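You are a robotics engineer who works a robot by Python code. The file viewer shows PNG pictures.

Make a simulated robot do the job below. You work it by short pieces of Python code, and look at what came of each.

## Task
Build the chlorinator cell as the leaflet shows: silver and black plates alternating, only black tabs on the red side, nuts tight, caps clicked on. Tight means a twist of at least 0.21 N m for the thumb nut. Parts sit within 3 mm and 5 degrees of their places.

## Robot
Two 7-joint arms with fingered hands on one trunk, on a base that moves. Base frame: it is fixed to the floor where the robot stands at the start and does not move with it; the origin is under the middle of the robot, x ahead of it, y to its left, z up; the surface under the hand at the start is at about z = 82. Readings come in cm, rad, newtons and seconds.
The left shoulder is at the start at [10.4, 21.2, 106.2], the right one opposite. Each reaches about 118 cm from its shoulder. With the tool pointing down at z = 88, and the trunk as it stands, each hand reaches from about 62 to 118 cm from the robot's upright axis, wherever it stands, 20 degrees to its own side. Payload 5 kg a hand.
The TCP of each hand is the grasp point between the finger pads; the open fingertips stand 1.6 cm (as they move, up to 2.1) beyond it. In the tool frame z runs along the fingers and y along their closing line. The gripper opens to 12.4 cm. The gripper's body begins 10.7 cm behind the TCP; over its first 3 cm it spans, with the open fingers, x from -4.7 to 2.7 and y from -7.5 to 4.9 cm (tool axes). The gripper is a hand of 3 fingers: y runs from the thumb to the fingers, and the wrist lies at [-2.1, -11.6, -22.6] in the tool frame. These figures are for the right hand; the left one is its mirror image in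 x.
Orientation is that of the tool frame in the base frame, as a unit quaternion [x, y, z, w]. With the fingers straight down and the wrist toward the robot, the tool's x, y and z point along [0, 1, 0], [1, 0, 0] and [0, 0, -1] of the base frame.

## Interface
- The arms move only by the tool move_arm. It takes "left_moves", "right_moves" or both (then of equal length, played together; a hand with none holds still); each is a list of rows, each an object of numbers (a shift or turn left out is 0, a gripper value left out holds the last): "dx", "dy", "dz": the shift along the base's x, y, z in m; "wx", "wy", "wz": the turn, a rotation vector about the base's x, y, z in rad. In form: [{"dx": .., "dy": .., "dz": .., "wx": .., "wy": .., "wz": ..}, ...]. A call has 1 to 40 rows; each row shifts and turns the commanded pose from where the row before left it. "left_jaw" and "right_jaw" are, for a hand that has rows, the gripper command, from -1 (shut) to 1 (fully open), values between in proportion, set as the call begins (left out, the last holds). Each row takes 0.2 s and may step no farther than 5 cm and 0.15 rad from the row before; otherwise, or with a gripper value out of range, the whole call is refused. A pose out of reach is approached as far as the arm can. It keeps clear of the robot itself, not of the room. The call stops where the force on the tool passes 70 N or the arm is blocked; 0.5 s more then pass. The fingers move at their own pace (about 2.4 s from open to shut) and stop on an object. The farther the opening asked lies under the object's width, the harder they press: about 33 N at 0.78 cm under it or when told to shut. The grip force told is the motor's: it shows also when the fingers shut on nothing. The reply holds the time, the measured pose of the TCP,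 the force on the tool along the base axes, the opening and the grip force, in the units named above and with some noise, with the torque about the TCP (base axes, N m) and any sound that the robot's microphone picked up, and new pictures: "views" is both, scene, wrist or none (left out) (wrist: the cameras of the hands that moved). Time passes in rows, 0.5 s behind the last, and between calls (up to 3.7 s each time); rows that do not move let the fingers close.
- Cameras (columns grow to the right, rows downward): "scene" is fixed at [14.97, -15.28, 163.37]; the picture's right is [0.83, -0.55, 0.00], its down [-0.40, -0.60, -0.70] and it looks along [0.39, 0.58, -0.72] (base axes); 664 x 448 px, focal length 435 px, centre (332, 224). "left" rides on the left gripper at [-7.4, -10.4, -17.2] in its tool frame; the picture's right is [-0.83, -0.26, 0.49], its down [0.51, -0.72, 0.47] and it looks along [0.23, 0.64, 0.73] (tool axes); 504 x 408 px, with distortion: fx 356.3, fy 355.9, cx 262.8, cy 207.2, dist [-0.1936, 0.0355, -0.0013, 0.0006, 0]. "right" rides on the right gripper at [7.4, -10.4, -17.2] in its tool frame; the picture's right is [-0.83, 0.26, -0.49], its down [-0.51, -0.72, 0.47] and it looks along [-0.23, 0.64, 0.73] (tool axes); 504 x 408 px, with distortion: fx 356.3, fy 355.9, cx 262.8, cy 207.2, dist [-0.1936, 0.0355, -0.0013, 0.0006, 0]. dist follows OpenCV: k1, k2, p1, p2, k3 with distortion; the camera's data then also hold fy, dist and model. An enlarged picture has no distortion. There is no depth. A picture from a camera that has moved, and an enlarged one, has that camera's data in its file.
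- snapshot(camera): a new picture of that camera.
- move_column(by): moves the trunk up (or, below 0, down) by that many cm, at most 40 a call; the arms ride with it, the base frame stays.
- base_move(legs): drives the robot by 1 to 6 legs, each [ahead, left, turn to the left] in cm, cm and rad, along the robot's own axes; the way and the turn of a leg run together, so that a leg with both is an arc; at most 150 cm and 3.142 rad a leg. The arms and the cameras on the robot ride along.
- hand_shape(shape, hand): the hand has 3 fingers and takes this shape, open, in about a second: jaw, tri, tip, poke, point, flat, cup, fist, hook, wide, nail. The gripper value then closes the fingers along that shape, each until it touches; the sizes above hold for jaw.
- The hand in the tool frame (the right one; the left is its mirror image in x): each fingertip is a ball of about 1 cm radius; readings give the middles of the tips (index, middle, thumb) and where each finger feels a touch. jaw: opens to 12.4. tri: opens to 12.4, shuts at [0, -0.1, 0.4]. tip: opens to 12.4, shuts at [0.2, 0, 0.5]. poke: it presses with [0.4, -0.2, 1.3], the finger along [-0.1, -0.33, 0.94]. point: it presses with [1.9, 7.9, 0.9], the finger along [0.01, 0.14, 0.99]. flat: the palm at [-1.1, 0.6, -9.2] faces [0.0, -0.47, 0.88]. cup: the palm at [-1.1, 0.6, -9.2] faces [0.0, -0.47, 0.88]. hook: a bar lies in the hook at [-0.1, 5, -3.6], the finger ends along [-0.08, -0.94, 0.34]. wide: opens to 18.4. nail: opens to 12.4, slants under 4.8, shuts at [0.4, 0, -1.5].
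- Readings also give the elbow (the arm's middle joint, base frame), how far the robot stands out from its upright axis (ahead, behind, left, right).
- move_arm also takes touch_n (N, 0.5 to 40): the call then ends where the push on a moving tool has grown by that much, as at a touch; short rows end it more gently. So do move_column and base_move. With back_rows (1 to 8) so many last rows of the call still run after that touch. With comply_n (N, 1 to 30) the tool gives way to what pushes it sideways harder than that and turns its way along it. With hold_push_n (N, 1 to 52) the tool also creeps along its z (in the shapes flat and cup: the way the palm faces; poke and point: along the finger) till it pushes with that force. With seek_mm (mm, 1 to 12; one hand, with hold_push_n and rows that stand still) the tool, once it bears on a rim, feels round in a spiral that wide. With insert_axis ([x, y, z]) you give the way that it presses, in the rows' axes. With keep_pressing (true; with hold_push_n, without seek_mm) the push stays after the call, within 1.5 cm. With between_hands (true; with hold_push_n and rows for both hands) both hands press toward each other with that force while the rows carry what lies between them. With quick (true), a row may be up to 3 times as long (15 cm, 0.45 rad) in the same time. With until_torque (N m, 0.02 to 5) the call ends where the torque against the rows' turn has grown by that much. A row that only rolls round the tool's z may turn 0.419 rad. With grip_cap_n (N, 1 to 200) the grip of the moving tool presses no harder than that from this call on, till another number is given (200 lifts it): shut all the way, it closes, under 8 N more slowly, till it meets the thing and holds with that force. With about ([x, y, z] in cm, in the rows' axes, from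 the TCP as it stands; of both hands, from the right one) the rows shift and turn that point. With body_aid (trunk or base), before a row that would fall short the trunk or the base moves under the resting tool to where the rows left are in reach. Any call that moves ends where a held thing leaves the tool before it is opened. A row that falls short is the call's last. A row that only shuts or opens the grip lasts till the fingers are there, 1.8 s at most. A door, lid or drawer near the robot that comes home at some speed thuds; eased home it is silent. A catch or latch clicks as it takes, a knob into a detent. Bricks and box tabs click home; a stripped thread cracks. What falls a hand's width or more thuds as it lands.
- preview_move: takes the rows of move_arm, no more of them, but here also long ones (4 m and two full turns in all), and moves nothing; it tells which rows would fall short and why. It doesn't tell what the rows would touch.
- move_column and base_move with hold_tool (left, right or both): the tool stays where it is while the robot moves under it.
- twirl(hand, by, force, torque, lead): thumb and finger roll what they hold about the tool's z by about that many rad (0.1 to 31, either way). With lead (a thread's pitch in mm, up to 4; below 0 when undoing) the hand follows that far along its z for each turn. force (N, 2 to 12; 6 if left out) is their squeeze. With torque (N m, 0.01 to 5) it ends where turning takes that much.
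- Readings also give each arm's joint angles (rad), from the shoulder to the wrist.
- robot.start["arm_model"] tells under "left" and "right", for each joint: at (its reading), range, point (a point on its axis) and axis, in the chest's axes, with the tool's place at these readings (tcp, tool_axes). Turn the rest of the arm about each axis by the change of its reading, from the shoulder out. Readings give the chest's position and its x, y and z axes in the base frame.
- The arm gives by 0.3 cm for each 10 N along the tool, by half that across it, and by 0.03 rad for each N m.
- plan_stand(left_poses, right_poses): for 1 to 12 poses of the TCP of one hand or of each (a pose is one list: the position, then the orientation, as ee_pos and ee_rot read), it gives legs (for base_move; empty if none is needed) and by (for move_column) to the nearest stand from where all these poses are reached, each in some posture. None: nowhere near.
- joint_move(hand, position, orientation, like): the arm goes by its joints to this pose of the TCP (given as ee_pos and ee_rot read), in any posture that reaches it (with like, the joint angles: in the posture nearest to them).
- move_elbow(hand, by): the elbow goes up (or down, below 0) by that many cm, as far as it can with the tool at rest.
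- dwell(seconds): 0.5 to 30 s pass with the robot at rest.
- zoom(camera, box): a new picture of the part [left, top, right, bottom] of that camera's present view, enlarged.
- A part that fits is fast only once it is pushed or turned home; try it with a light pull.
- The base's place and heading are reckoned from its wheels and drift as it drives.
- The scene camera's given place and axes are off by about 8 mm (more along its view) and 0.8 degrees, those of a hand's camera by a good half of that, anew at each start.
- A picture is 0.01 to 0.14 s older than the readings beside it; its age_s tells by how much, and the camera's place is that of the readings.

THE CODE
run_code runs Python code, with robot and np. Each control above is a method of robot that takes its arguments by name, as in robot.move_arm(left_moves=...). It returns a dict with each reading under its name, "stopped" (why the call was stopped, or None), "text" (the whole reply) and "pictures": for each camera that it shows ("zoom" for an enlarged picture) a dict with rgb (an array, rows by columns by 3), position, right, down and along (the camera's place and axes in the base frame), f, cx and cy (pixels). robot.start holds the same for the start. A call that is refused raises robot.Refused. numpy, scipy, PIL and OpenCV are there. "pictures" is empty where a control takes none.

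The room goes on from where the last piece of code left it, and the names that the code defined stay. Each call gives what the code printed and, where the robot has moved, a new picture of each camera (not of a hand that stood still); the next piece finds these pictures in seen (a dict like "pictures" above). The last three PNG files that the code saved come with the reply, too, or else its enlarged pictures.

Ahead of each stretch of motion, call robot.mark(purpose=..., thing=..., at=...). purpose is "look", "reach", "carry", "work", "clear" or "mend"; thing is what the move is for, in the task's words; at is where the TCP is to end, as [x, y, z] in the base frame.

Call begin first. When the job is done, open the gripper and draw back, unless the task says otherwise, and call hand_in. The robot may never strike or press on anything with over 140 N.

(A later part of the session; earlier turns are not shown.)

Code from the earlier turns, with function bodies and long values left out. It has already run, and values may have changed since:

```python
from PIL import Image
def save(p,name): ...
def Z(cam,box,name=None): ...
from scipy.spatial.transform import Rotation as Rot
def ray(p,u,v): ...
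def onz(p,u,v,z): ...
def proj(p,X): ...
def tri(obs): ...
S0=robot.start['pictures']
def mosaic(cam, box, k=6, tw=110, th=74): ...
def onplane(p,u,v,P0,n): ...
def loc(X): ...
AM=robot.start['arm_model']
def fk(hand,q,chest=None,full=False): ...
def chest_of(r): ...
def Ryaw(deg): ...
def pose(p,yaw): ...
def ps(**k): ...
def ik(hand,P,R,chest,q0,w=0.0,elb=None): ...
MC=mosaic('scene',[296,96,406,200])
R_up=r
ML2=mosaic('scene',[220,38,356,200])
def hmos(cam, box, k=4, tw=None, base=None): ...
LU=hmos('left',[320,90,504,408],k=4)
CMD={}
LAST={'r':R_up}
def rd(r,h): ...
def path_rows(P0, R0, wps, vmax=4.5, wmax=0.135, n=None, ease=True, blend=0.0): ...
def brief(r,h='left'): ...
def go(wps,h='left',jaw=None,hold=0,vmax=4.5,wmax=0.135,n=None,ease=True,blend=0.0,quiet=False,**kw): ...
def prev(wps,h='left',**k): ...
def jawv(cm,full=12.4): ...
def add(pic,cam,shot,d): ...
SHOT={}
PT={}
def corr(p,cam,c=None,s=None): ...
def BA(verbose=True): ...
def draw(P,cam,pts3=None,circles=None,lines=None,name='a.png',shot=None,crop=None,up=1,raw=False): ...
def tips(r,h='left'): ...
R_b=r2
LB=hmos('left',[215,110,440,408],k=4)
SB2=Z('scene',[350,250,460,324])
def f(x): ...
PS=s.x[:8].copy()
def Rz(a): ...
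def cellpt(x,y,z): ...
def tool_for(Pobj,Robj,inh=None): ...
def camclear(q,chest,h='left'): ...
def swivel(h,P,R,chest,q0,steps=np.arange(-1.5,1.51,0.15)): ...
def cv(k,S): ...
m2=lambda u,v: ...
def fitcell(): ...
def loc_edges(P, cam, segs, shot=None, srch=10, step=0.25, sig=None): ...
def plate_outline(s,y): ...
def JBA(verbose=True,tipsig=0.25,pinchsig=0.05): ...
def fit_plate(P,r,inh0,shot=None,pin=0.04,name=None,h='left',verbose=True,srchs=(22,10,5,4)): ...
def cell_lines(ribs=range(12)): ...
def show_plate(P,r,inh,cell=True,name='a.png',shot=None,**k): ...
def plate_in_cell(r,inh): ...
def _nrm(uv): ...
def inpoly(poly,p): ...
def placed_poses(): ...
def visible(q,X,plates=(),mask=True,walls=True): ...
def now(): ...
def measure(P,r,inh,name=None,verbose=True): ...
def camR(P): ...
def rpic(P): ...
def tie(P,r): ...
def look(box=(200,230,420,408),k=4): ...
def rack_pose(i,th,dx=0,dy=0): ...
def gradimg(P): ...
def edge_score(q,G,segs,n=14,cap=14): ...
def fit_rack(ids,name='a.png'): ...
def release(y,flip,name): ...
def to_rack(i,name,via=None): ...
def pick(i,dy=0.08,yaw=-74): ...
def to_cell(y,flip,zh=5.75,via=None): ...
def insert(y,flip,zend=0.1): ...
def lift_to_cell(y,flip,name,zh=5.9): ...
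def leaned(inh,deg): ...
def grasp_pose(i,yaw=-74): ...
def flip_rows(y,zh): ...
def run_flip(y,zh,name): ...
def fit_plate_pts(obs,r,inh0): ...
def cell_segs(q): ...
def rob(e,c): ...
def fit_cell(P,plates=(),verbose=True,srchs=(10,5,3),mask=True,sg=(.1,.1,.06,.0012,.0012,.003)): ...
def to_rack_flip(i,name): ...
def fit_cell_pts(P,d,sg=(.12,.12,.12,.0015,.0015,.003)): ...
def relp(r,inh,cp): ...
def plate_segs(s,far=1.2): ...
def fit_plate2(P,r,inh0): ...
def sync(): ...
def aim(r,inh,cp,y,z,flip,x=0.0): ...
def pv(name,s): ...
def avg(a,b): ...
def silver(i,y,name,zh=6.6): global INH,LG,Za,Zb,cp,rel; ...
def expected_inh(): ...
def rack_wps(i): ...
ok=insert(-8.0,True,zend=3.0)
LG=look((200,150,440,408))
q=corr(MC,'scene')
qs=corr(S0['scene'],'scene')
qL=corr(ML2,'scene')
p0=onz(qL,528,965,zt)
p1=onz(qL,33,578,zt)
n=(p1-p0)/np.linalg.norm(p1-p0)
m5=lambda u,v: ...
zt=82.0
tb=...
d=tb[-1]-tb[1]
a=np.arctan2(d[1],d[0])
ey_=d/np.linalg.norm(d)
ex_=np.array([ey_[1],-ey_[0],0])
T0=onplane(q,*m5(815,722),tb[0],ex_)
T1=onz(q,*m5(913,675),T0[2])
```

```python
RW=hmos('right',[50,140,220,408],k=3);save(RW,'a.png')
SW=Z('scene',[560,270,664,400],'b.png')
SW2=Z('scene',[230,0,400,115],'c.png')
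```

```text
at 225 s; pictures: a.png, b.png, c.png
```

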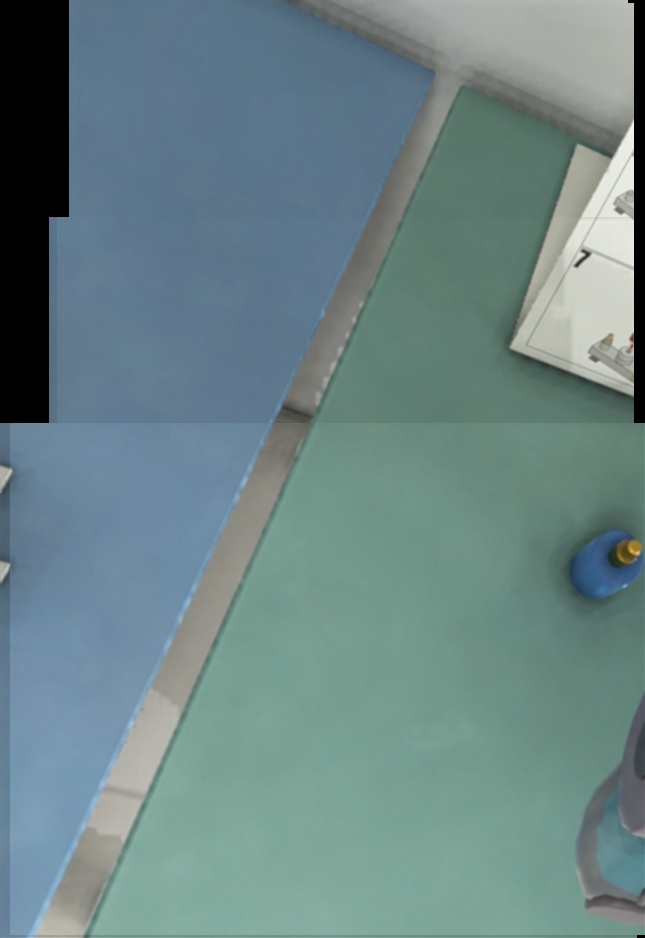

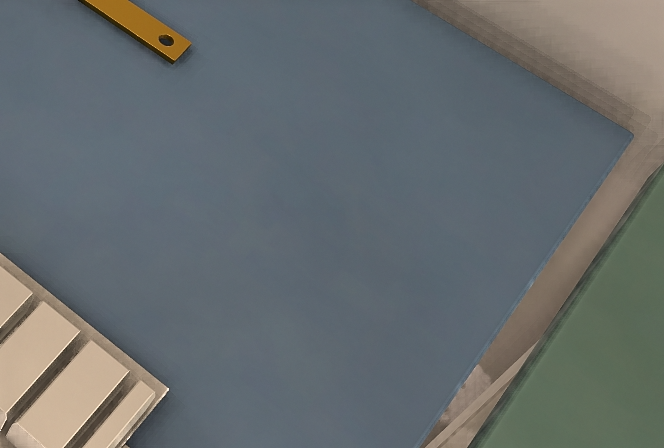

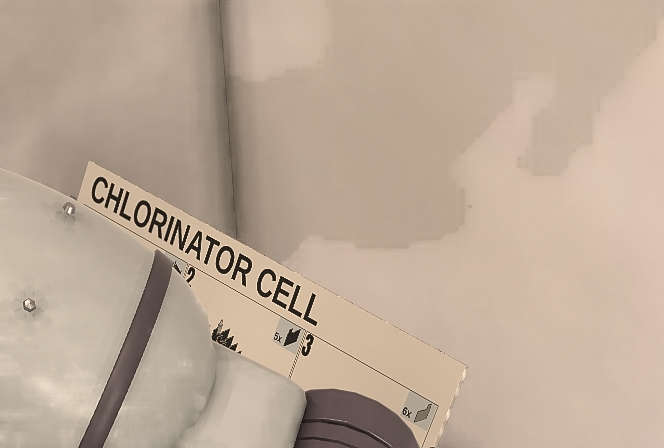

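```python
qr=corr(RW,'right')
W0=onz(qr,297,412,0);E0=onz(qr,434,73,82);print(W0,E0)
at=np.radians(8.3);nx=np.array([np.cos(at),np.sin(at),0]);ny=np.array([-np.sin(at),np.cos(at),0])
print('wall',W0@nx,'table edge',E0@nx,np.array([88.7,89.4,0])@nx,'comb',np.array([84.57,81.87,0])@nx,'leaflet top',np.array([74.1,64.3,0])@nx,np.array([74.1,64.3,0])@ny,'comb y',np.array([84.57,81.87,0])@ny)
qs2=corr(SW2,'scene')
for uv in [(219,0),(238,238)]:
    print('corner',onplane(qs2,*uv,W0,nx),onplane(qs2,*uv,W0,nx)@ny)
print('table left edge',np.array([27,107.4,0])@ny,'front',np.array([27,107.4,0])@nx)
print(LAST['r']['text'])
```

```text
[106.034 -12.542   0.   ] [103.499 -10.743  82.   ]
wall 103.11321959308434 table edge 100.86420884645942 100.6763818599046 comb 95.50263815751242 leaflet top 82.6059646943732 52.92971374296262 comb y 68.80427243242423
corner [ 86.956 118.233 112.756] 104.44232984868178
corner [ 86.99  118.005  92.208] 104.21132649293054
table left edge 102.37745231898106 front 42.2210522923667
t: 224.6
left_ee_pos: [48.6, 60.51, 95.26]
left_ee_rot: [-0.2, 0.977, 0.065, -0.019]
left_contact_force: [-0.4, 0.0, -0.9]
left_mean force: [-0.22, 0.25, -0.31]
left_torque: [-0.04, 0.02, 0.02]
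left_opening: 0.61
left_finger_force: 0.0
left_shape: tip
left_fingertips: [[-0.32, 1.36, 0.54], [1.13, -0.59, -6.16], [0.13, -1.27, 0.33]]
left_joint angles: [-0.452, 1.874, 0.386, 2.023, 1.192, -1.761, 2.665]
left_elbow: [19.69, 66.24, 137.48]
right_ee_pos: [60.15, -26.08, 132.05]
right_ee_rot: [0.707, 0.707, 0.0, 0.0]
right_contact_force: [-0.1, 1.3, 0.4]
right_mean force: [0.0, -0.19, -0.05]
right_torque: [0.04, -0.01, -0.01]
right_opening: 12.37
right_finger_force: 0.1
right_shape: jaw
right_fingertips: [[0.93, 7.1, 0.41], [-1.63, 7.15, 0.46], [-0.03, -7.27, 0.21]]
right_joint angles: [2.217, 1.134, -1.262, 2.149, 1.419, -1.627, 0.984]
right_elbow: [27.97, -62.8, 136.59]
left joints allow a turn about the tool's z of: [5.411, -0.349]
trunk travel left (down, up): [-48.4, 8.0]
robot x, y, heading: [-0.19, 0.18, -0.001]
stands out: [69.7, 26.0, 75.5, 71.7]
chest position: [3.79, 0.02, 130.45]
chest axes: [[0.9287, 0.0, -0.3708], [0.0, 1.0, 0.0], [0.3708, 0.0, 0.9287]]
at 225 s; pictures: none, as the robot has not moved
```

```python
NX,NY=nx,ny
def T2B(X,Y,z): return NX*X+NY*Y+np.array([0,0,z])
def B2T(P): return np.array([P@NX,P@NY,P[2]])
def Rtilt(beta,yaw=6,alpha=0):
    ax=Rz(np.radians(yaw))
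    return Rot.from_rotvec(ax@[np.radians(beta),0,0]).as_matrix()@Rot.from_rotvec(ax@[0,np.radians(alpha),0]).as_matrix()@Ryaw(yaw)
LEAF=np.array([T2B(67.6+15*s,Y,82+26.3*s) for s in np.linspace(0,1,40) for Y in np.r_[np.arange(52.9,70,1.),np.arange(70,95,2.)]])
STRUT=np.array([T2B(X,Y,z) for Y in (60.8,64,70) for X,z in [(85.5,82.3),(84.5,88),(83,95),(81,102)]])
def spheres(q,chest):
    p,R,pts,ax=fk('left',q,chest,True);S=[]
    w=pts[5];d=ax[4]  # toward the elbow
    for s,rad in [(0,6.0),(5,4.8),(9,5.8),(13,7.2),(18,7.5),(23,7.2),(28,6),(35,6),(42,7)]: S.append(('fore%d'%s,w+d*s,rad))
    for nm,v,rad in [('flange',(2.1,-8.3,-18.2),4.3),('cam',(-7.4,-11,-18),2.8),('palm',(1,-3,-13),4.3),('palm2',(1,1.5,-10),3.6),('thumb',(-.5,-5,-8),2.6),('pip',(0.4,3.6,-4.5),2.3)]: S.append((nm,p+R@np.array(v),rad))
    return S
def clear(q,chest):
    S=spheres(q,chest);ob=np.vstack([LEAF,STRUT])
    a=min((np.linalg.norm(ob-c,axis=1).min()-rad,nm) for nm,c,rad in S);b=min((102.7-c@NX-rad,nm) for nm,c,rad in S);c_=min((c[2]-82-rad,nm) for nm,c,rad in S)
    return 'leaf %.1f %s | wall %.1f %s | table %.1f %s'%(a+b+c_)
chE=chest_of(LAST['r']);qE=np.array(LAST['r']['left_joint angles'])
COMB=dict(end=np.array([85.49,72.91,82.0]),yaw=np.radians(5.9))
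for beta in (50,58):
    R=Rtilt(beta,5.9);P=COMB['end']+Rz(COMB['yaw'])@np.array([0,2.2,1.9])-R@np.array([-.17,0,.4])
    for q0 in (qE,np.array([1.2,1.0,-0.5,.8,1.2,-1,0.3])):
        q,e,el,mg=ik('left',P,R,chE,q0);print('beta',beta,'err',round(e,2))
        for k,qq,el,mg in swivel('left',P,R,chE,q)[::3]:
            if mg>0: print('   ',qq.round(2),el.round(0),round(mg,2),clear(qq,chE))
```

```text
beta 50 err 0.0
beta 50 err 0.0
    [ 1.82  0.89 -2.1   1.01  0.52 -0.8   0.77] [ 38.  56. 124.] 0.46 leaf 0.9 fore5 | wall 1.7 pip | table 3.2 pip
    [ 1.58  0.93 -1.62  1.01  0.37 -0.87  0.57] [ 35.  57. 118.] 0.94 leaf 0.7 fore9 | wall 1.7 pip | table 3.2 pip
    [ 1.34  0.9  -1.14  1.01  0.21 -0.91  0.37] [ 33.  57. 112.] 0.97 leaf 0.6 fore9 | wall 1.7 pip | table 3.2 pip
    [ 1.09  0.75 -0.51  1.01 -0.03 -0.94  0.07] [ 32.  52. 104.] 0.97 leaf 1.0 fore9 | wall 1.7 pip | table 3.2 pip
    [ 1.01  0.55 -0.08  1.01 -0.25 -0.91 -0.21] [33. 46. 99.] 0.96 leaf 1.8 fore0 | wall 1.7 pip | table 3.2 pip
    [ 1.04  0.34  0.33  1.01 -0.47 -0.82 -0.5 ] [36. 38. 97.] 0.74 leaf 1.8 fore0 | wall 1.7 pip | table 3.2 pip
    [ 1.16  0.15  0.74  1.01 -0.68 -0.69 -0.79] [41. 31. 98.] 0.55 leaf 1.8 fore0 | wall 1.7 pip | table 3.2 pip
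    [ 1.34  0.02  1.14  1.01 -0.84 -0.53 -1.09] [ 46.  25. 103.] 0.42 leaf 1.8 fore0 | wall 1.7 pip | table 3.2 pip
beta 58 err 0.0
beta 58 err 0.0
    [ 1.84  0.83 -2.24  1.    0.45 -0.87  0.87] [ 40.  55. 124.] 0.32 leaf 2.2 fore9 | wall 1.8 pip | table 2.7 pip
    [ 1.62  0.9  -1.76  1.    0.28 -0.93  0.66] [ 36.  56. 118.] 0.8 leaf 1.7 fore9 | wall 1.8 pip | table 2.7 pip
    [ 1.38  0.89 -1.28  1.    0.1  -0.96  0.47] [ 34.  56. 113.] 0.96 leaf 1.6 fore9 | wall 1.8 pip | table 2.7 pip
    [ 1.17  0.81 -0.81  1.   -0.08 -0.97  0.25] [ 32.  54. 107.] 0.96 leaf 1.9 fore9 | wall 1.8 pip | table 2.7 pip
    [ 1.01  0.58 -0.21  1.   -0.37 -0.9  -0.08] [32. 47. 99.] 0.96 leaf 3.2 fore9 | wall 1.8 pip | table 2.7 pip
    [ 1.01  0.37  0.21  1.   -0.6  -0.8  -0.35] [35. 39. 96.] 0.77 leaf 4.2 fore0 | wall 1.8 pip | table 2.7 pip
    [ 1.1   0.17  0.62  1.   -0.81 -0.64 -0.63] [39. 31. 96.] 0.57 leaf 4.2 fore0 | wall 1.8 pip | table 2.7 pip
    [ 1.26  0.02  1.03  1.   -0.98 -0.45 -0.91] [ 44.  25. 101.] 0.42 leaf 4.2 fore0 | wall 1.8 pip | table 2.7 pip
at 225 s; pictures: none, as the robot has not moved
```

```python
X,e=tri([(corr(LB,'left',s=SHOT['lb']),116,302),(corr(SB2,'scene'),343,220)]);p_,R_=rd(R_b,'left');print('index PIP face',R_.T@(X-p_),e)
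X,e=tri([(corr(LB,'left',s=SHOT['lb']),222,468),(corr(SB2,'scene'),311,252)]);print('index DIP face',R_.T@(X-p_),e)
qq=corr(SB2,'scene')
for nm,uv,xx in [('middle PIP',(408,198),0.5),('idx MCP',(380,108),-0.6),('mid MCP',(462,55),1.7)]:
    X=onplane(qq,*uv,p_+R_@np.array([xx,0,0]),R_[:,0]);print(nm,R_.T@(X-p_))
for beta,yw,al in [(60,5.9,0),(60,12,0),(60,16,0),(65,12,0),(60,16,-6)]:
    R=Rz(np.radians(yw-5.9))@Rtilt(beta,5.9,al);P=COMB['end']+Rz(COMB['yaw'])@np.array([0,1.5,1.9])-R@np.array([-.17,0,.4])
    q,e,el,mg=ik('left',P,R,chE,np.array([1.4,.9,-1.2,1,.1,-1,0.5]));print('beta',beta,yw,al,'err',round(e,2),'cam z',(P+R@np.array([-7.4,-10.4,-17.2]))[2].round(1))
    for k,qq_,el,mg in swivel('left',P,R,chE,q)[::3]:
        if mg>0 and 104<el[2]<126: print('   ',qq_.round(2),el.round(0),round(mg,2),clear(qq_,chE))
```

```text
index PIP face [-1.769  3.658 -4.085] [0.0009409188942580358, 0.0009409188942481514]
index DIP face [-1.406  2.638 -1.096] [0.013463716941325796, 0.013463716941330786]
middle PIP [ 0.5    4.423 -3.664]
idx MCP [-0.6    3.466 -8.161]
mid MCP [ 1.7    4.45  -9.356]
beta 60 5.9 0 err 0.0 cam z 86.4
    [ 1.83  0.82 -2.23  1.    0.42 -0.91  0.87] [ 40.  54. 123.] 0.34 leaf 3.0 fore9 | wall 1.8 pip | table 2.0 cam
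    [ 1.61  0.88 -1.75  1.    0.24 -0.97  0.67] [ 37.  56. 118.] 0.81 leaf 2.5 fore9 | wall 1.8 pip | table 2.0 cam
    [ 1.37  0.88 -1.27  1.    0.06 -0.99  0.47] [ 34.  56. 112.] 0.97 leaf 2.3 fore13 | wall 1.8 pip | table 2.0 cam
    [ 1.1   0.75 -0.64  1.   -0.2  -0.98  0.18] [ 32.  52. 104.] 0.97 leaf 2.8 fore13 | wall 1.8 pip | table 2.0 cam
beta 60 12 0 err 0.0 cam z 86.4
    [ 1.77  0.78 -2.12  0.92  0.47 -0.99  0.81] [ 41.  53. 122.] 0.45 leaf 3.1 fore13 | wall 1.4 pip | table 2.0 cam
    [ 1.56  0.83 -1.64  0.92  0.25 -1.05  0.63] [ 38.  54. 116.] 0.89 leaf 2.5 fore13 | wall 1.4 pip | table 2.0 cam
    [ 1.35  0.81 -1.17  0.92  0.02 -1.07  0.44] [ 36.  53. 111.] 0.89 leaf 2.5 fore13 | wall 1.4 pip | table 2.0 cam
beta 60 16 0 err 0.0 cam z 86.4
    [ 1.8   0.73 -2.21  0.86  0.58 -1.01  0.83] [ 42.  51. 122.] 0.36 leaf 3.6 fore13 | wall 1.1 pip | table 2.0 cam
    [ 1.61  0.79 -1.74  0.86  0.32 -1.08  0.66] [ 40.  53. 117.] 0.82 leaf 2.9 fore13 | wall 1.1 pip | table 2.0 cam
    [ 1.41  0.78 -1.26  0.86  0.08 -1.11  0.49] [ 37.  52. 112.] 0.82 leaf 2.8 fore13 | wall 1.1 pip | table 2.0 cam
    [ 1.18  0.66 -0.64  0.86 -0.28 -1.09  0.25] [ 36.  49. 105.] 0.82 leaf 3.7 fore13 | wall 1.1 pip | table 2.0 cam
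beta 65 12 0 err 0.0 cam z 84.8
    [ 1.79  0.74 -2.22  0.9   0.47 -1.03  0.85] [ 42.  51. 121.] 0.34 leaf 3.8 fore13 | wall 1.4 pip | table 0.3 cam
    [ 1.59  0.8  -1.75  0.9   0.22 -1.08  0.67] [ 39.  53. 117.] 0.81 leaf 3.1 fore13 | wall 1.4 pip | table 0.3 cam
    [ 1.38  0.79 -1.28  0.9  -0.01 -1.1   0.49] [ 37.  53. 111.] 0.86 leaf 3.0 fore13 | wall 1.4 pip | table 0.3 cam
beta 60 16 -6 err 0.0 cam z 85.8
    [ 1.8   0.79 -2.19  0.96  0.42 -0.98  0.92] [ 41.  53. 122.] 0.38 leaf 3.2 fore13 | wall 1.6 pip | table 1.4 cam
    [ 1.59  0.85 -1.71  0.96  0.21 -1.04  0.73] [ 37.  55. 117.] 0.85 leaf 2.6 fore13 | wall 1.6 pip | table 1.4 cam
    [ 1.36  0.84 -1.24  0.96  0.   -1.06  0.54] [ 35.  54. 111.] 0.93 leaf 2.5 fore13 | wall 1.6 pip | table 1.4 cam
at 225 s; pictures: none, as the robot has not moved
```

```python
RC=Rz(np.radians(2.5))@Rtilt(60,5.9,0)
PINC=np.array([-.17,0,.42])
def comb_pinch(y,z=1.9,x=0): return COMB['end']+Rz(COMB['yaw'])@np.array([x,y,z])-RC@PINC
P0,R0=CMD['left']
w_pre=(comb_pinch(-14,6.0,-1),RC)
wps=[(P0+[0,0,7],R0),(np.array([62,46,103.]),Rtilt(8,55)),(np.array([77,50,97.]),Rtilt(40,15)),w_pre]
prev(wps,blend=3,wmax=0.145);print(len(path_rows(P0,R0,wps,blend=3,wmax=0.145)))
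def simrows(rows,q,chest,P,R,every=2):
    rng=np.array(AM['left']['range']);p0,r0=fk('left',q,chest);off=P-p0
    for i,w in enumerate(rows):
        P=P+100*np.array([w.get('dx',0),w.get('dy',0),w.get('dz',0)]);R=Rot.from_rotvec([w.get('wx',0),w.get('wy',0),w.get('wz',0)]).as_matrix()@R
        for _ in range(8):
            p,r,pts,ax=fk('left',q,chest,True)
            J=np.array([np.concatenate([np.cross(ax[k],p-pts[k]),30*ax[k]]) for k in range(7)]).T
            e=np.concatenate([P-off-p,30*Rot.from_matrix(R@r.T).as_rotvec()])
            q=np.clip(q+J.T@np.linalg.solve(J@J.T+4*np.eye(6),e),rng[:,0],rng[:,1])
        if i%every==0 or i==len(rows)-1: print(i,P.round(0),q.round(2),pts[3].round(0),round(np.linalg.norm(e),1),clear(q,chest))
    return q
simrows(path_rows(P0,R0,wps+[(comb_pinch(1.5),RC)],blend=3,wmax=0.145),qE,chE,P0,R0)
```

```text
every row is in reach
left fingertips at the last pose, as now bent (base frame): [[86.9, 58.9, 88.1], [85.7, 53.6, 92.7], [84.3, 58.6, 88.5]]
20
0 [49. 61. 96.] [-0.42  1.86  0.39  2.03  1.2  -1.79  2.65] [ 19.  67. 138.] 0.0 leaf 16.1 cam | wall 32.3 cam | table 17.6 pip
2 [ 50.  59. 102.] [-0.3   1.86  0.4   2.07  1.2  -1.86  2.52] [ 18.  67. 139.] 0.0 leaf 19.3 pip | wall 32.1 cam | table 23.2 pip
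4 [ 54.  55. 102.] [-0.34  1.94  0.43  2.1   1.17 -1.74  2.35] [ 20.  65. 142.] 0.0 leaf 16.2 pip | wall 31.9 cam | table 23.4 pip
6 [ 57.  51. 103.] [-0.37  2.01  0.47  2.11  1.14 -1.61  2.17] [ 23.  64. 143.] 0.0 leaf 14.4 pip | wall 32.2 cam | table 23.5 pip
8 [ 61.  47. 103.] [-0.4   2.07  0.5   2.1   1.12 -1.47  1.97] [ 25.  62. 145.] 0.0 leaf 14.6 pip | wall 31.3 palm2 | table 23.6 pip
10 [ 65.  47. 102.] [-0.47  2.18  0.51  2.01  1.08 -1.36  1.77] [ 29.  59. 146.] 0.0 leaf 13.5 pip | wall 26.2 palm2 | table 22.4 pip
12 [ 70.  48. 100.] [-0.56  2.3   0.49  1.89  1.02 -1.28  1.57] [ 34.  56. 147.] 0.0 leaf 13.1 pip | wall 20.9 pip | table 20.4 pip
14 [75. 49. 98.] [-0.63  2.4   0.46  1.77  0.96 -1.19  1.37] [ 38.  52. 146.] 0.0 leaf 14.6 pip | wall 15.9 pip | table 18.1 pip
16 [80. 53. 94.] [-0.76  2.5   0.42  1.59  0.88 -1.12  1.24] [ 43.  49. 143.] 0.0 leaf 16.5 thumb | wall 10.4 pip | table 13.8 pip
18 [85. 58. 89.] [-0.96  2.57  0.43  1.33  0.78 -1.09  1.15] [ 46.  46. 136.] 1.2 leaf 15.4 thumb | wall 5.1 pip | table 8.2 pip
20 [86. 65. 87.] [-1.05  2.54  0.42  1.17  0.71 -0.99  1.12] [ 46.  47. 132.] 0.0 leaf 11.3 fore13 | wall 2.9 pip | table 4.8 cam
22 [85. 73. 85.] [-1.12  2.5   0.41  1.04  0.69 -0.86  1.1 ] [ 45.  49. 129.] 0.0 leaf 5.8 fore13 | wall 2.1 pip | table 2.9 cam
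23 [85. 74. 84.] [-1.14  2.49  0.41  1.    0.69 -0.83  1.1 ] [ 45.  49. 129.] 0.0 leaf 4.6 fore9 | wall 2.0 pip | table 2.5 cam
at 225 s; pictures: scene
```

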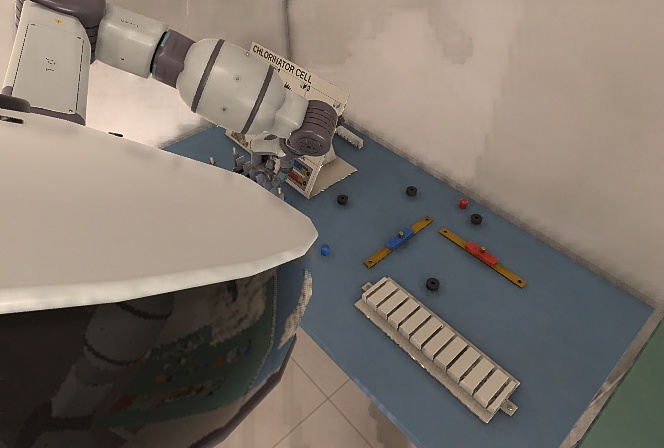

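```python
Pa=P0+[0,0,9];qa,e,el,mg=ik('left',Pa,R0,chE,qE);
qa=simrows(path_rows(P0,R0,[(Pa,R0)]),qE,chE,P0,R0,every=9)
Pb=np.array([78,48,100.]);Rb=Rtilt(45,10)
qb,e,el,mg=ik('left',Pb,Rb,chE,np.array([1.2,.9,-0.8,1.5,.3,-1,0.5]));print(qb,e,el,mg)
for k,qq_,el,mg in swivel('left',Pb,Rb,chE,qb)[::3]:
    if mg>0.2 and 105<el[2]<128:
        pts_=np.array([fk('left',qa+(qq_-qa)*s,chE)[0] for s in np.linspace(0,1,9)])
        print(qq_.round(2),el.round(0));print('   ',pts_.round(0).tolist());print('   ',min(float(clear(qa+(qq_-qa)*s,chE).split()[1]) for s in np.linspace(0,1,15)))
```

```text
0 [49. 61. 96.] [-0.43  1.87  0.39  2.03  1.19 -1.78  2.66] [ 19.  67. 138.] 0.0 leaf 15.9 cam | wall 32.3 cam | table 17.1 pip
4 [ 49.  61. 104.] [-0.24  1.81  0.4   2.06  1.22 -1.94  2.56] [ 16.  67. 138.] 0.0 leaf 19.5 cam | wall 32.3 cam | table 25.1 pip
[ 1.713  0.979 -1.507  1.721  0.456 -1.592  0.693] 4.6704406612922476e-05 [ 34.516  58.908 122.93 ] 0.41494790791201663
[ 1.5   0.95 -1.22  1.72  0.35 -1.64  0.57] [ 34.  58. 118.]
    [[49.0, 61.0, 104.0], [47.0, 65.0, 103.0], [47.0, 67.0, 100.0], [49.0, 67.0, 96.0], [52.0, 65.0, 93.0], [57.0, 62.0, 91.0], [63.0, 58.0, 91.0], [71.0, 53.0, 94.0], [78.0, 48.0, 100.0]]
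    0.1
[ 1.22  0.84 -0.8   1.72  0.15 -1.7   0.35] [ 32.  55. 109.]
    [[49.0, 61.0, 104.0], [48.0, 65.0, 103.0], [48.0, 67.0, 100.0], [49.0, 68.0, 97.0], [52.0, 67.0, 94.0], [57.0, 64.0, 92.0], [63.0, 60.0, 92.0], [70.0, 54.0, 94.0], [78.0, 48.0, 100.0]]
    -0.4
at 225 s; pictures: none, as the robot has not moved
```

```python
w1=[(P0+[0,0,6],R0),(np.array([48,58,105.]),Ryaw(30))]
q1=simrows(path_rows(P0,R0,w1,blend=2,wmax=0.145),qE,chE,P0,R0,every=4)
sw=swivel('left',w1[-1][0],w1[-1][1],chE,q1)
for k,qq_,el,mg in sw[::2]: print(k,qq_.round(2),el.round(0),round(mg,2))
for zt_ in (120,112):
    q2=min([s for s in sw if s[3]>0.1],key=lambda s:abs(s[2][2]-zt_))[1]
    w2=[(np.array([64,46,103.]),Rtilt(20,20)),(np.array([77,50,97.]),Rtilt(45,12)),w_pre,(comb_pinch(1.5),RC)]
    print('elbow',zt_);simrows(path_rows(*w1[-1],w2,blend=3,wmax=0.145),q2,chE,*w1[-1],every=3)
```

```text
0 [49. 61. 96.] [-0.42  1.86  0.39  2.03  1.2  -1.79  2.65] [ 19.  67. 138.] 0.0 leaf 16.1 cam | wall 32.3 cam | table 17.5 pip
4 [ 49.  60. 102.] [-0.09  1.6   0.31  2.19  0.91 -1.9   2.16] [ 10.  69. 130.] 0.0 leaf 19.8 pip | wall 37.1 cam | table 23.0 pip
8 [ 48.  59. 104.] [-0.13  1.23  0.6   2.29  0.67 -1.79  1.41] [  1.  67. 116.] 0.0 leaf 19.4 pip | wall 42.6 pip | table 24.3 pip
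12 [ 48.  58. 105.] [-0.19  1.09  0.81  2.29  0.86 -1.54  0.84] [ -3.  65. 112.] 0.0 leaf 19.3 pip | wall 41.8 pip | table 23.0 fore42
13 [ 48.  58. 105.] [-0.2   1.08  0.82  2.28  0.89 -1.52  0.79] [ -3.  65. 112.] 0.0 leaf 19.3 pip | wall 41.7 pip | table 22.8 fore42
-7 [ 0.55  0.5   0.7   2.27  0.41 -2.03  0.13] [15. 46. 90.] -0.02
-5 [ 0.38  0.67  0.66  2.27  0.59 -1.91  0.36] [ 8. 53. 94.] 0.1
-3 [ 0.18  0.85  0.67  2.27  0.74 -1.76  0.56] [  3.  59. 100.] 0.24
-1 [-0.06  1.02  0.74  2.27  0.84 -1.59  0.72] [ -2.  63. 108.] 0.24
2 [-0.49  1.19  0.99  2.27  0.93 -1.38  0.9 ] [ -5.  67. 118.] 0.24
4 [-0.79  1.24  1.21  2.27  0.96 -1.28  0.97] [ -5.  68. 124.] 0.24
6 [-1.09  1.27  1.44  2.27  0.98 -1.19  1.03] [ -5.  68. 128.] 0.06
elbow 120
0 [ 49.  57. 105.] [-0.64  1.27  1.07  2.27  0.93 -1.33  0.97] [ -3.  68. 122.] 0.0 leaf 17.8 pip | wall 40.2 pip | table 25.1 pip
3 [ 59.  50. 104.] [-0.69  1.68  0.95  2.19  0.85 -1.37  1.16] [ 14.  68. 132.] 0.0 leaf 14.3 pip | wall 31.6 pip | table 23.9 pip
6 [ 70.  48. 100.] [-0.81  2.07  0.89  1.94  0.79 -1.39  1.15] [ 30.  62. 137.] 0.0 leaf 14.9 pip | wall 20.7 pip | table 20.1 pip
9 [80. 53. 94.] [-0.97  2.32  0.8   1.58  0.66 -1.32  1.03] [ 40.  54. 135.] 0.0 leaf 16.7 thumb | wall 10.1 pip | table 13.3 pip
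12 [86. 61. 88.] [-1.14  2.44  0.74  1.21  0.58 -1.15  0.97] [ 44.  50. 129.] 0.0 leaf 13.0 fore13 | wall 3.0 pip | table 5.5 cam
15 [85. 73. 85.] [-1.15  2.43  0.6   1.01  0.61 -0.9   1.01] [ 43.  51. 128.] 3.4 leaf 5.2 fore13 | wall 0.5 pip | table 4.9 cam
16 [85. 74. 84.] [-1.15  2.45  0.54  0.98  0.63 -0.86  1.03] [ 44.  50. 128.] 3.4 leaf 4.4 fore13 | wall 0.3 pip | table 4.5 cam
elbow 112
0 [ 49.  57. 105.] [-0.34  1.2   0.85  2.27  0.89 -1.43  0.88] [ -2.  67. 117.] 0.0 leaf 17.8 pip | wall 40.2 pip | table 25.1 pip
3 [ 59.  50. 104.] [-0.36  1.72  0.59  2.19  0.87 -1.33  1.2 ] [ 14.  68. 134.] 0.0 leaf 14.3 pip | wall 31.6 pip | table 23.9 pip
6 [ 70.  48. 100.] [-0.6   2.19  0.58  1.94  0.87 -1.26  1.27] [ 32.  59. 144.] 0.0 leaf 14.9 pip | wall 20.7 pip | table 20.1 pip
9 [80. 53. 94.] [-0.83  2.45  0.54  1.58  0.78 -1.2   1.16] [ 42.  50. 140.] 0.0 leaf 16.7 thumb | wall 10.1 pip | table 13.3 pip
12 [86. 61. 88.] [-1.05  2.55  0.49  1.21  0.71 -1.07  1.09] [ 46.  47. 132.] 0.0 leaf 14.2 fore13 | wall 3.0 pip | table 5.5 cam
15 [85. 73. 85.] [-1.15  2.48  0.47  1.01  0.67 -0.87  1.07] [ 45.  49. 128.] 0.0 leaf 5.4 fore13 | wall 1.8 pip | table 2.4 cam
16 [85. 74. 84.] [-1.15  2.48  0.46  0.97  0.68 -0.83  1.07] [ 45.  49. 128.] 1.3 leaf 4.4 fore13 | wall 1.1 pip | table 3.0 cam
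at 225 s; pictures: none, as the robot has not moved
```

```python
POSTS=np.array([cellpt(a*3.4,b,z) for a in (-1,1) for b in (-10.6,-5,0,5,10.6) for z in (5,9.5,11.5)])
def clear(q,chest):
    S=spheres(q,chest);ob=np.vstack([LEAF,STRUT]);p,R,pts,ax=fk('left',q,chest,True);S.append(('elbow',pts[3],8))
    a=min((np.linalg.norm(ob-c,axis=1).min()-rad,nm) for nm,c,rad in S);b=min((102.7-c@NX-rad,nm) for nm,c,rad in S);c_=min((c[2]-82-rad,nm) for nm,c,rad in S)
    d=min((np.linalg.norm(POSTS-c,axis=1).min()-rad,nm) for nm,c,rad in S)
    return 'leaf %.1f %s | wall %.1f %s | table %.1f %s | cell %.1f %s'%(a+b+c_+d)
for zt_ in (104,100):
    q2=min([s for s in sw if s[3]>0.1],key=lambda s:abs(s[2][2]-zt_))[1]
    print('elbow',zt_);simrows(path_rows(*w1[-1],w2,blend=3,wmax=0.145),q2,chE,*w1[-1],every=3)
```

```text
elbow 104
0 [ 49.  57. 105.] [ 0.09  0.98  0.64  2.27  0.78 -1.67  0.67] [  1.  62. 105.] 0.0 leaf 17.8 pip | wall 40.2 pip | table 14.9 elbow | cell 13.0 pip
3 [ 59.  50. 104.] [ 0.64  1.24 -0.17  2.19  0.69 -1.65  0.88] [ 13.  66. 115.] 0.0 leaf 14.3 pip | wall 31.6 pip | table 23.9 pip | cell 18.0 pip
6 [ 70.  48. 100.] [ 1.06  0.97 -0.62  1.94  0.34 -1.77  0.57] [ 26.  59. 109.] 0.0 leaf 14.9 pip | wall 20.7 pip | table 19.2 elbow | cell 11.5 fore42
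9 [80. 53. 94.] [ 1.19  0.84 -0.85  1.58  0.06 -1.58  0.37] [ 32.  55. 108.] 0.0 leaf 16.7 thumb | wall 10.1 pip | table 13.3 pip | cell 7.0 fore42
12 [86. 61. 88.] [ 1.23  0.76 -0.96  1.21 -0.09 -1.3   0.33] [ 35.  52. 107.] 0.0 leaf 11.4 fore18 | wall 3.0 pip | table 5.5 cam | cell 5.3 fore42
15 [85. 73. 85.] [ 1.23  0.8  -0.95  1.01 -0.08 -1.06  0.34] [ 34.  54. 108.] 0.0 leaf 3.4 fore13 | wall 1.8 pip | table 2.4 cam | cell 2.7 fore23
16 [85. 74. 84.] [ 1.23  0.8  -0.95  0.97 -0.08 -1.03  0.34] [ 34.  54. 108.] 0.0 leaf 2.5 fore13 | wall 1.6 pip | table 2.0 cam | cell 2.4 fore23
elbow 100
0 [ 49.  57. 105.] [ 0.2   0.88  0.61  2.27  0.72 -1.75  0.58] [  4.  59. 101.] 0.0 leaf 17.8 pip | wall 40.2 pip | table 10.8 elbow | cell 13.0 pip
3 [ 59.  50. 104.] [ 0.6   1.06 -0.02  2.19  0.59 -1.77  0.72] [ 14.  63. 108.] 0.0 leaf 14.3 pip | wall 31.6 pip | table 17.7 elbow | cell 16.9 fore23
6 [ 70.  48. 100.] [ 1.01  0.92 -0.53  1.94  0.29 -1.79  0.51] [ 26.  58. 107.] 0.0 leaf 14.9 pip | wall 20.7 pip | table 16.9 elbow | cell 10.1 fore42
9 [80. 53. 94.] [ 1.15  0.81 -0.78  1.58  0.02 -1.58  0.32] [ 32.  54. 106.] 0.0 leaf 16.7 thumb | wall 10.1 pip | table 13.3 pip | cell 5.9 fore42
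12 [86. 61. 88.] [ 1.2   0.74 -0.88  1.21 -0.13 -1.3   0.3 ] [ 34.  51. 106.] 0.0 leaf 11.6 fore18 | wall 3.0 pip | table 5.5 cam | cell 4.5 fore42
15 [85. 73. 85.] [ 1.2   0.79 -0.87  1.01 -0.11 -1.06  0.3 ] [ 33.  53. 107.] 0.0 leaf 3.5 fore13 | wall 1.8 pip | table 2.4 cam | cell 2.3 fore23
16 [85. 74. 84.] [ 1.2   0.79 -0.87  0.97 -0.11 -1.02  0.3 ] [ 33.  53. 107.] 0.0 leaf 2.6 fore13 | wall 1.6 pip | table 2.0 cam | cell 1.9 fore23
at 225 s; pictures: none, as the robot has not moved
```

```python
SETD=T2B(84,31.5,82)
def set_pinch(y,z): return SETD+Rz(COMB['yaw'])@np.array([0,y,z])-RC@PINC
prev(wps+[(comb_pinch(1.5),RC)],blend=3,wmax=0.145)
prev(wps+[(comb_pinch(3.0),RC)],blend=3,wmax=0.145)
prev(wps+[(comb_pinch(1.5),RC),(comb_pinch(-14,6),RC),(set_pinch(1.5,6),RC),(set_pinch(1.5,1.9),RC)],blend=1,wmax=0.145,vmax=5)
```

```text
every row is in reach
left fingertips at the last pose, as now bent (base frame): [[86.3, 74.4, 84.0], [85.1, 69.2, 88.6], [83.7, 74.1, 84.5]]
every row is in reach
left fingertips at the last pose, as now bent (base frame): [[86.1, 75.9, 84.0], [85.0, 70.7, 88.6], [83.6, 75.6, 84.4]]
every row is in reach
left fingertips at the last pose, as now bent (base frame): [[79.4, 44.8, 84.0], [78.3, 39.6, 88.6], [76.8, 44.5, 84.4]]
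at 225 s; pictures: scene
```

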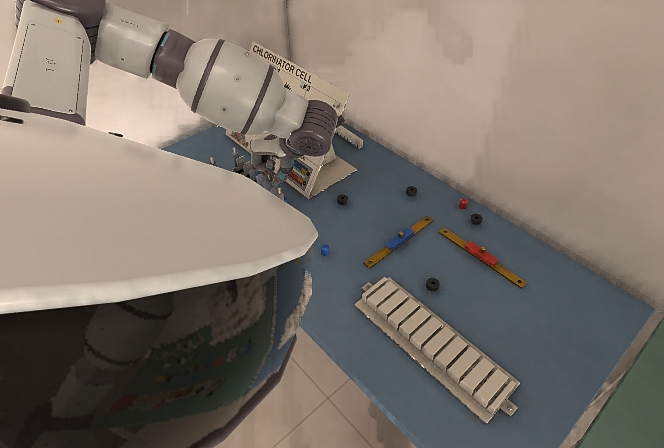

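```python
robot.mark(purpose='reach',thing='white comb',at=list(comb_pinch(1.5)))
sync()
r=go(wps,blend=3,wmax=0.145,hold=1)
print(r['left_joint angles'],r['left_elbow'],clear(np.array(r['left_joint angles']),chest_of(r)))
R_h=r
LK=look((150,120,420,408),k=3);save(LK,'a.png')
SK=Z('scene',[300,90,480,230],'b.png')
```

```text
left t 229.3 pos [86.13 58.5  88.53] rpy [59.97  0.1   8.11] cmd [85.975 58.606 88.357] F [0.1, -0.1, 1.0] T [0.0, 0.04, 0.02] open 0.7 gf 0.1 stopped None
   >> left joints allow a turn about the tool's z of: [1.222, -0.175]
[-1.119, 2.531, 0.613, 1.218, 0.667, -1.133, 1.037] [45.74, 47.05, 131.72] leaf 16.0 fore13 | wall 3.3 pip | table 6.5 cam | cell 22.3 fore18
at 229 s; pictures: scene, left, a.png, b.png
```

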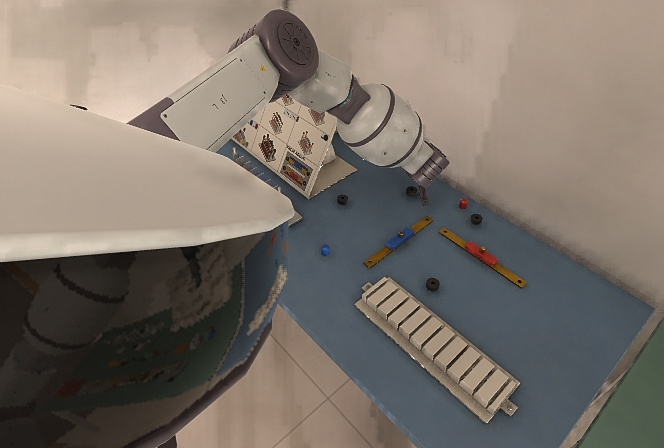

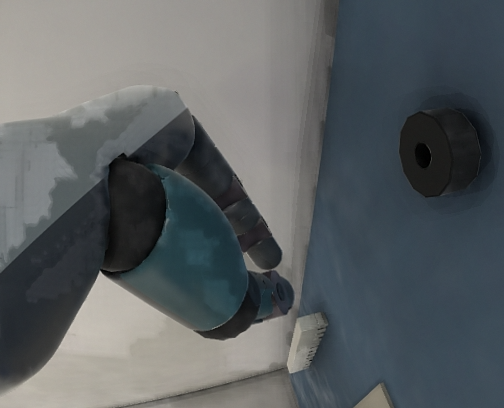

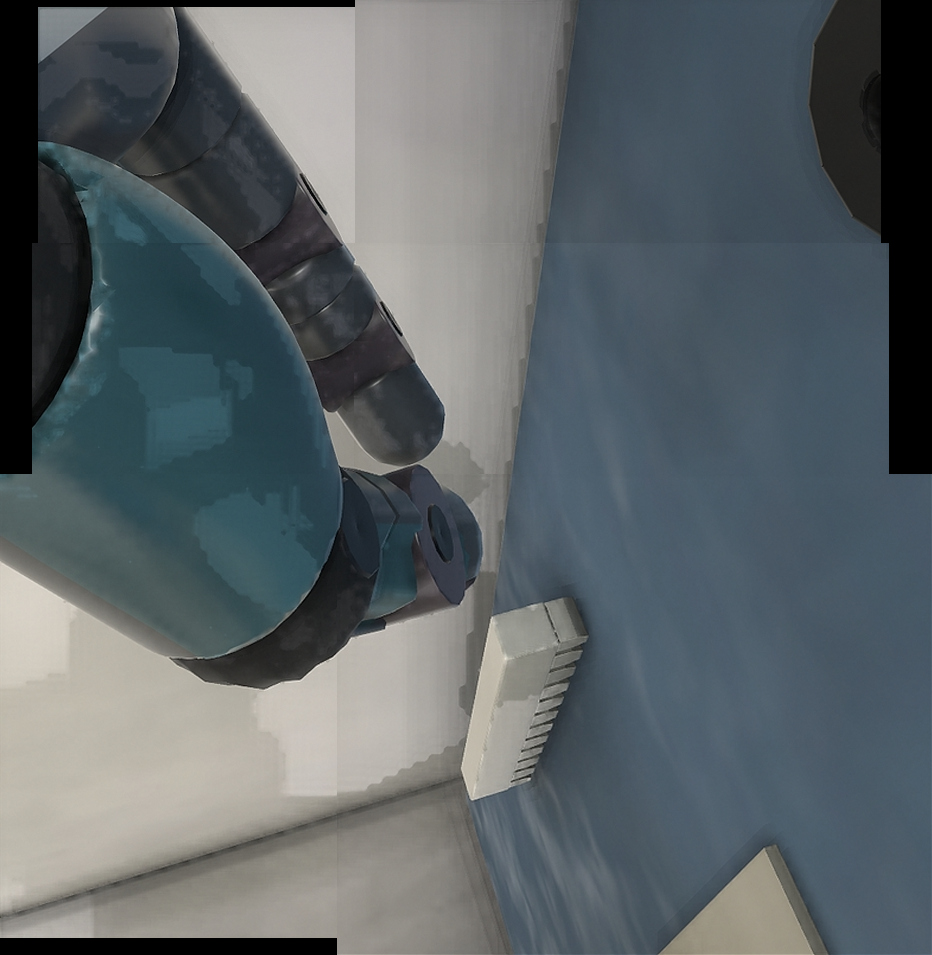

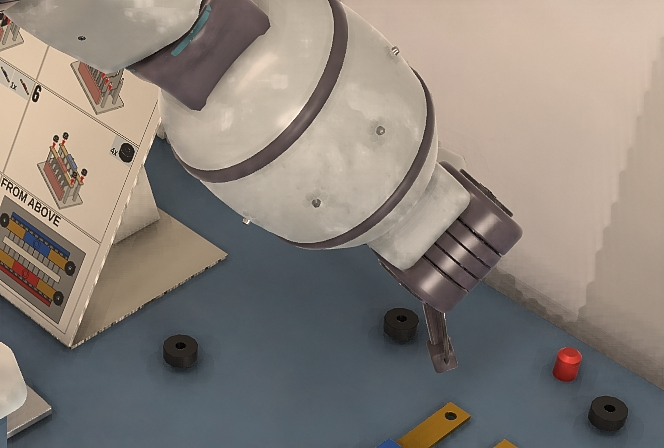

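```python
LK2=look((280,305,340,380),k=6);save(LK2,'a.png')
qk=corr(LK,'left');qm=corr(MC,'scene')
for nm,a_,b_ in [('top near',(506,659),m5(815,722)),('top far',(493,616),m5(913,675))]:
    print(nm,*tri([(qk,*a_),(qm,*b_)]))
print('foot corner',*tri([(qk,766,850),(qm,368,441)]))
def az(q,uv):
    o,d=ray(q,*uv);return o[:2],d[:2]/np.linalg.norm(d[:2])
o1_,d1=az(qs2,(230,120));
for uv in [(0,917),(230,846),(440,786)]:
    o2_,d2=az(qk,uv);t=np.linalg.solve(np.array([d1,-d2]).T,o2_-o1_);Xc=np.r_[o1_+d1*t[0],0];print('room corner',Xc,B2T(Xc))
print('nutB',onz(corr(seen['left'],'left'),423,154,83.66))
```

```text
top near [85.003 72.994 84.666] [0.10077034500087094, 0.10077034500088108]
top far [86.38  73.147 84.607] [0.0926540358044927, 0.09265403580447595]
foot corner [78.223 64.882 82.169] [0.1036575999694042, 0.10365759996941648]
room corner [ 87.78  119.366   0.   ] [104.092 105.445   0.   ]
room corner [ 87.815 119.432   0.   ] [104.136 105.504   0.   ]
room corner [ 87.484 118.816   0.   ] [103.72  104.942   0.   ]
nutB [84.51 48.09 83.66]
at 229 s; pictures: a.png
```

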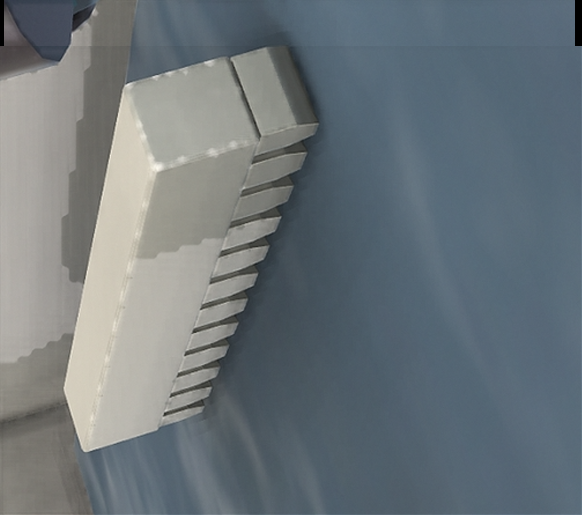

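```python
COMB['end']=np.array([85.66,73.03,81.95])
r=go([(comb_pinch(-3.5,2.7),RC)],jaw=jawv(2.7),vmax=3,hold=1)
print(r['left_fingertips'],r['left_joint angles'],clear(np.array(r['left_joint angles']),chest_of(r)))
def comb_lines(end,R):
    b=lambda x,y,z:end+R@np.array([x,y,z]);w=.68;L=18.04;H=2.72
    return [[b(-w,0,H),b(w,0,H),b(w,L,H),b(-w,L,H),b(-w,0,H)],[b(-w,0,H),b(-w,0,1),b(w,0,1),b(w,0,H)],[b(-w,0,1),b(-w,L,1),b(-w,L,H)]]
LK=look((220,200,380,408),k=4);draw(LK,'left',lines=comb_lines(COMB['end'],Rz(COMB['yaw'])),circles=[(t,1.) for t in tips(r)],name='a.png')
SK=Z('scene',[290,80,440,200],'b.png')
```

```text
left t 231.2 pos [86.1  69.34 84.92] rpy [59.97  0.1   8.11] cmd [86.06  69.273 85.007] F [0.2, -0.3, -0.8] T [-0.02, 0.02, -0.02] open 2.71 gf 0.0 stopped None
   >> left joints allow a turn about the tool's z of: [0.873, 0.0]
[[-0.19, 2.29, 0.52], [1.17, -0.33, -5.72], [-0.08, -2.42, 0.26]] [-1.161, 2.55, 0.417, 1.019, 0.726, -0.883, 1.103] leaf 8.2 fore13 | wall 1.6 pip | table 2.8 cam | cell 17.7 fore18
at 231 s; pictures: scene, left, a.png, b.png
```

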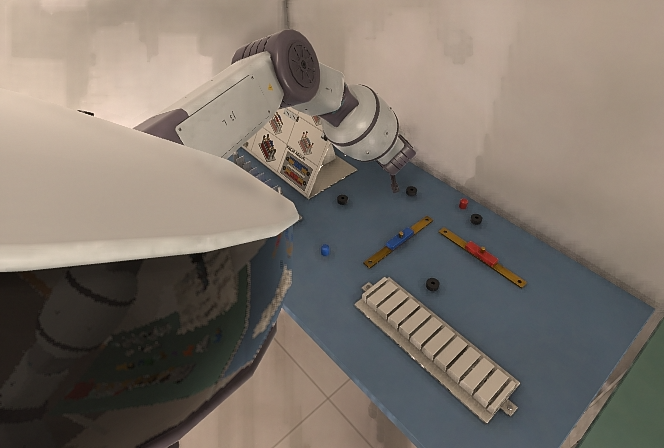

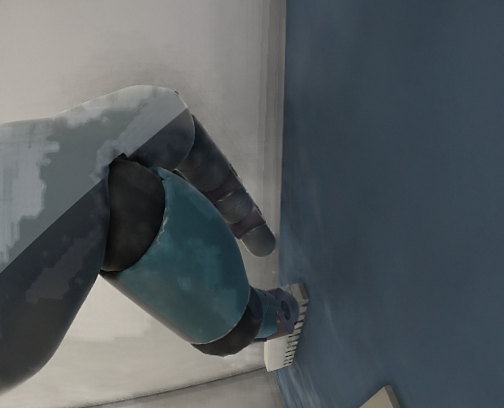

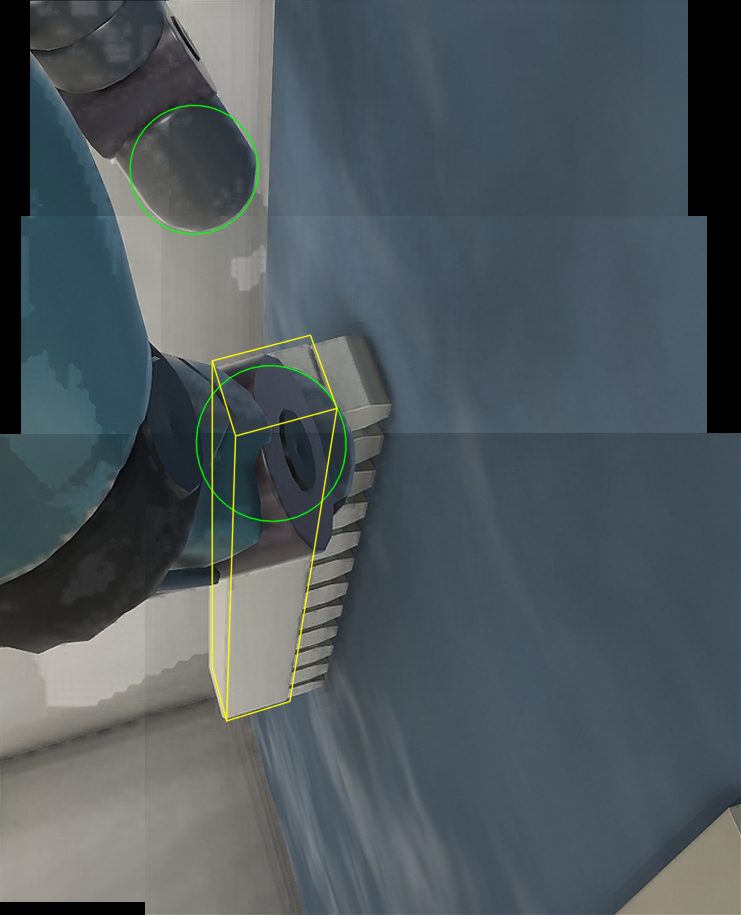

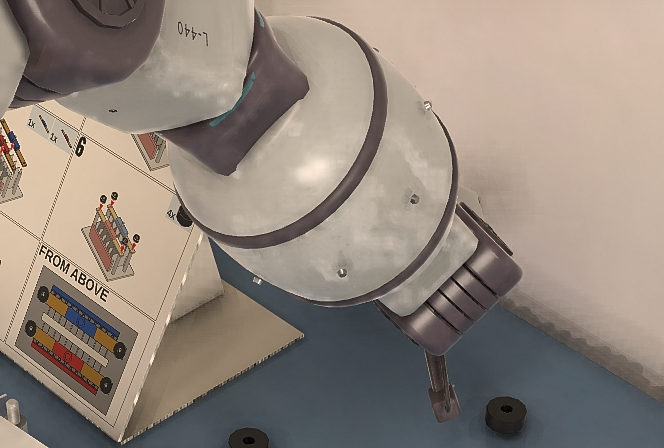

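```python
COMB['end']=np.array([85.58,73.03,81.95])
r=go([(comb_pinch(1.6,1.95),RC)],touch_n=4,vmax=0.5,ease=False)
print(r['left_joint angles'],clear(np.array(r['left_joint angles']),chest_of(r)))
if not r['stopped'] and np.linalg.norm(np.array(r['left_ee_pos'])-CMD['left'][0])<0.5:
    r=robot.move_arm(left_moves=[dict(dx=0.)]*2,left_jaw=-1,grip_cap_n=22);LAST['r']=r;brief(r);print(r['left_fingertips'])
R_i=r
LK=look((220,200,380,408),k=4);draw(LK,'left',lines=comb_lines(COMB['end'],Rz(COMB['yaw'])),circles=[(t,1.) for t in tips(r)],name='a.png')
```

```text
left t 233.3 pos [85.39 72.79 84.49] rpy [59.91  0.17  8.15] cmd [85.456 74.346 84.257] F [0.0, -0.3, 0.8] T [-0.01, 0.0, 0.0] open 2.71 gf 0.0 stopped None
   >> left hand out of reach, approached as far as the arm can: row 9 (row 9: joint 1, 2 at its end (1 is at the shoulder); short by 0.5 cm and 0.0 rad)
   >> left joints allow a turn about the tool's z of: [0.524, 0.0]
[-1.173, 2.555, 0.333, 0.967, 0.756, -0.801, 1.136] leaf 6.0 fore13 | wall 1.8 pip | table 2.1 cam | cell 16.3 fore18
at 233 s; pictures: scene, left, a.png
```

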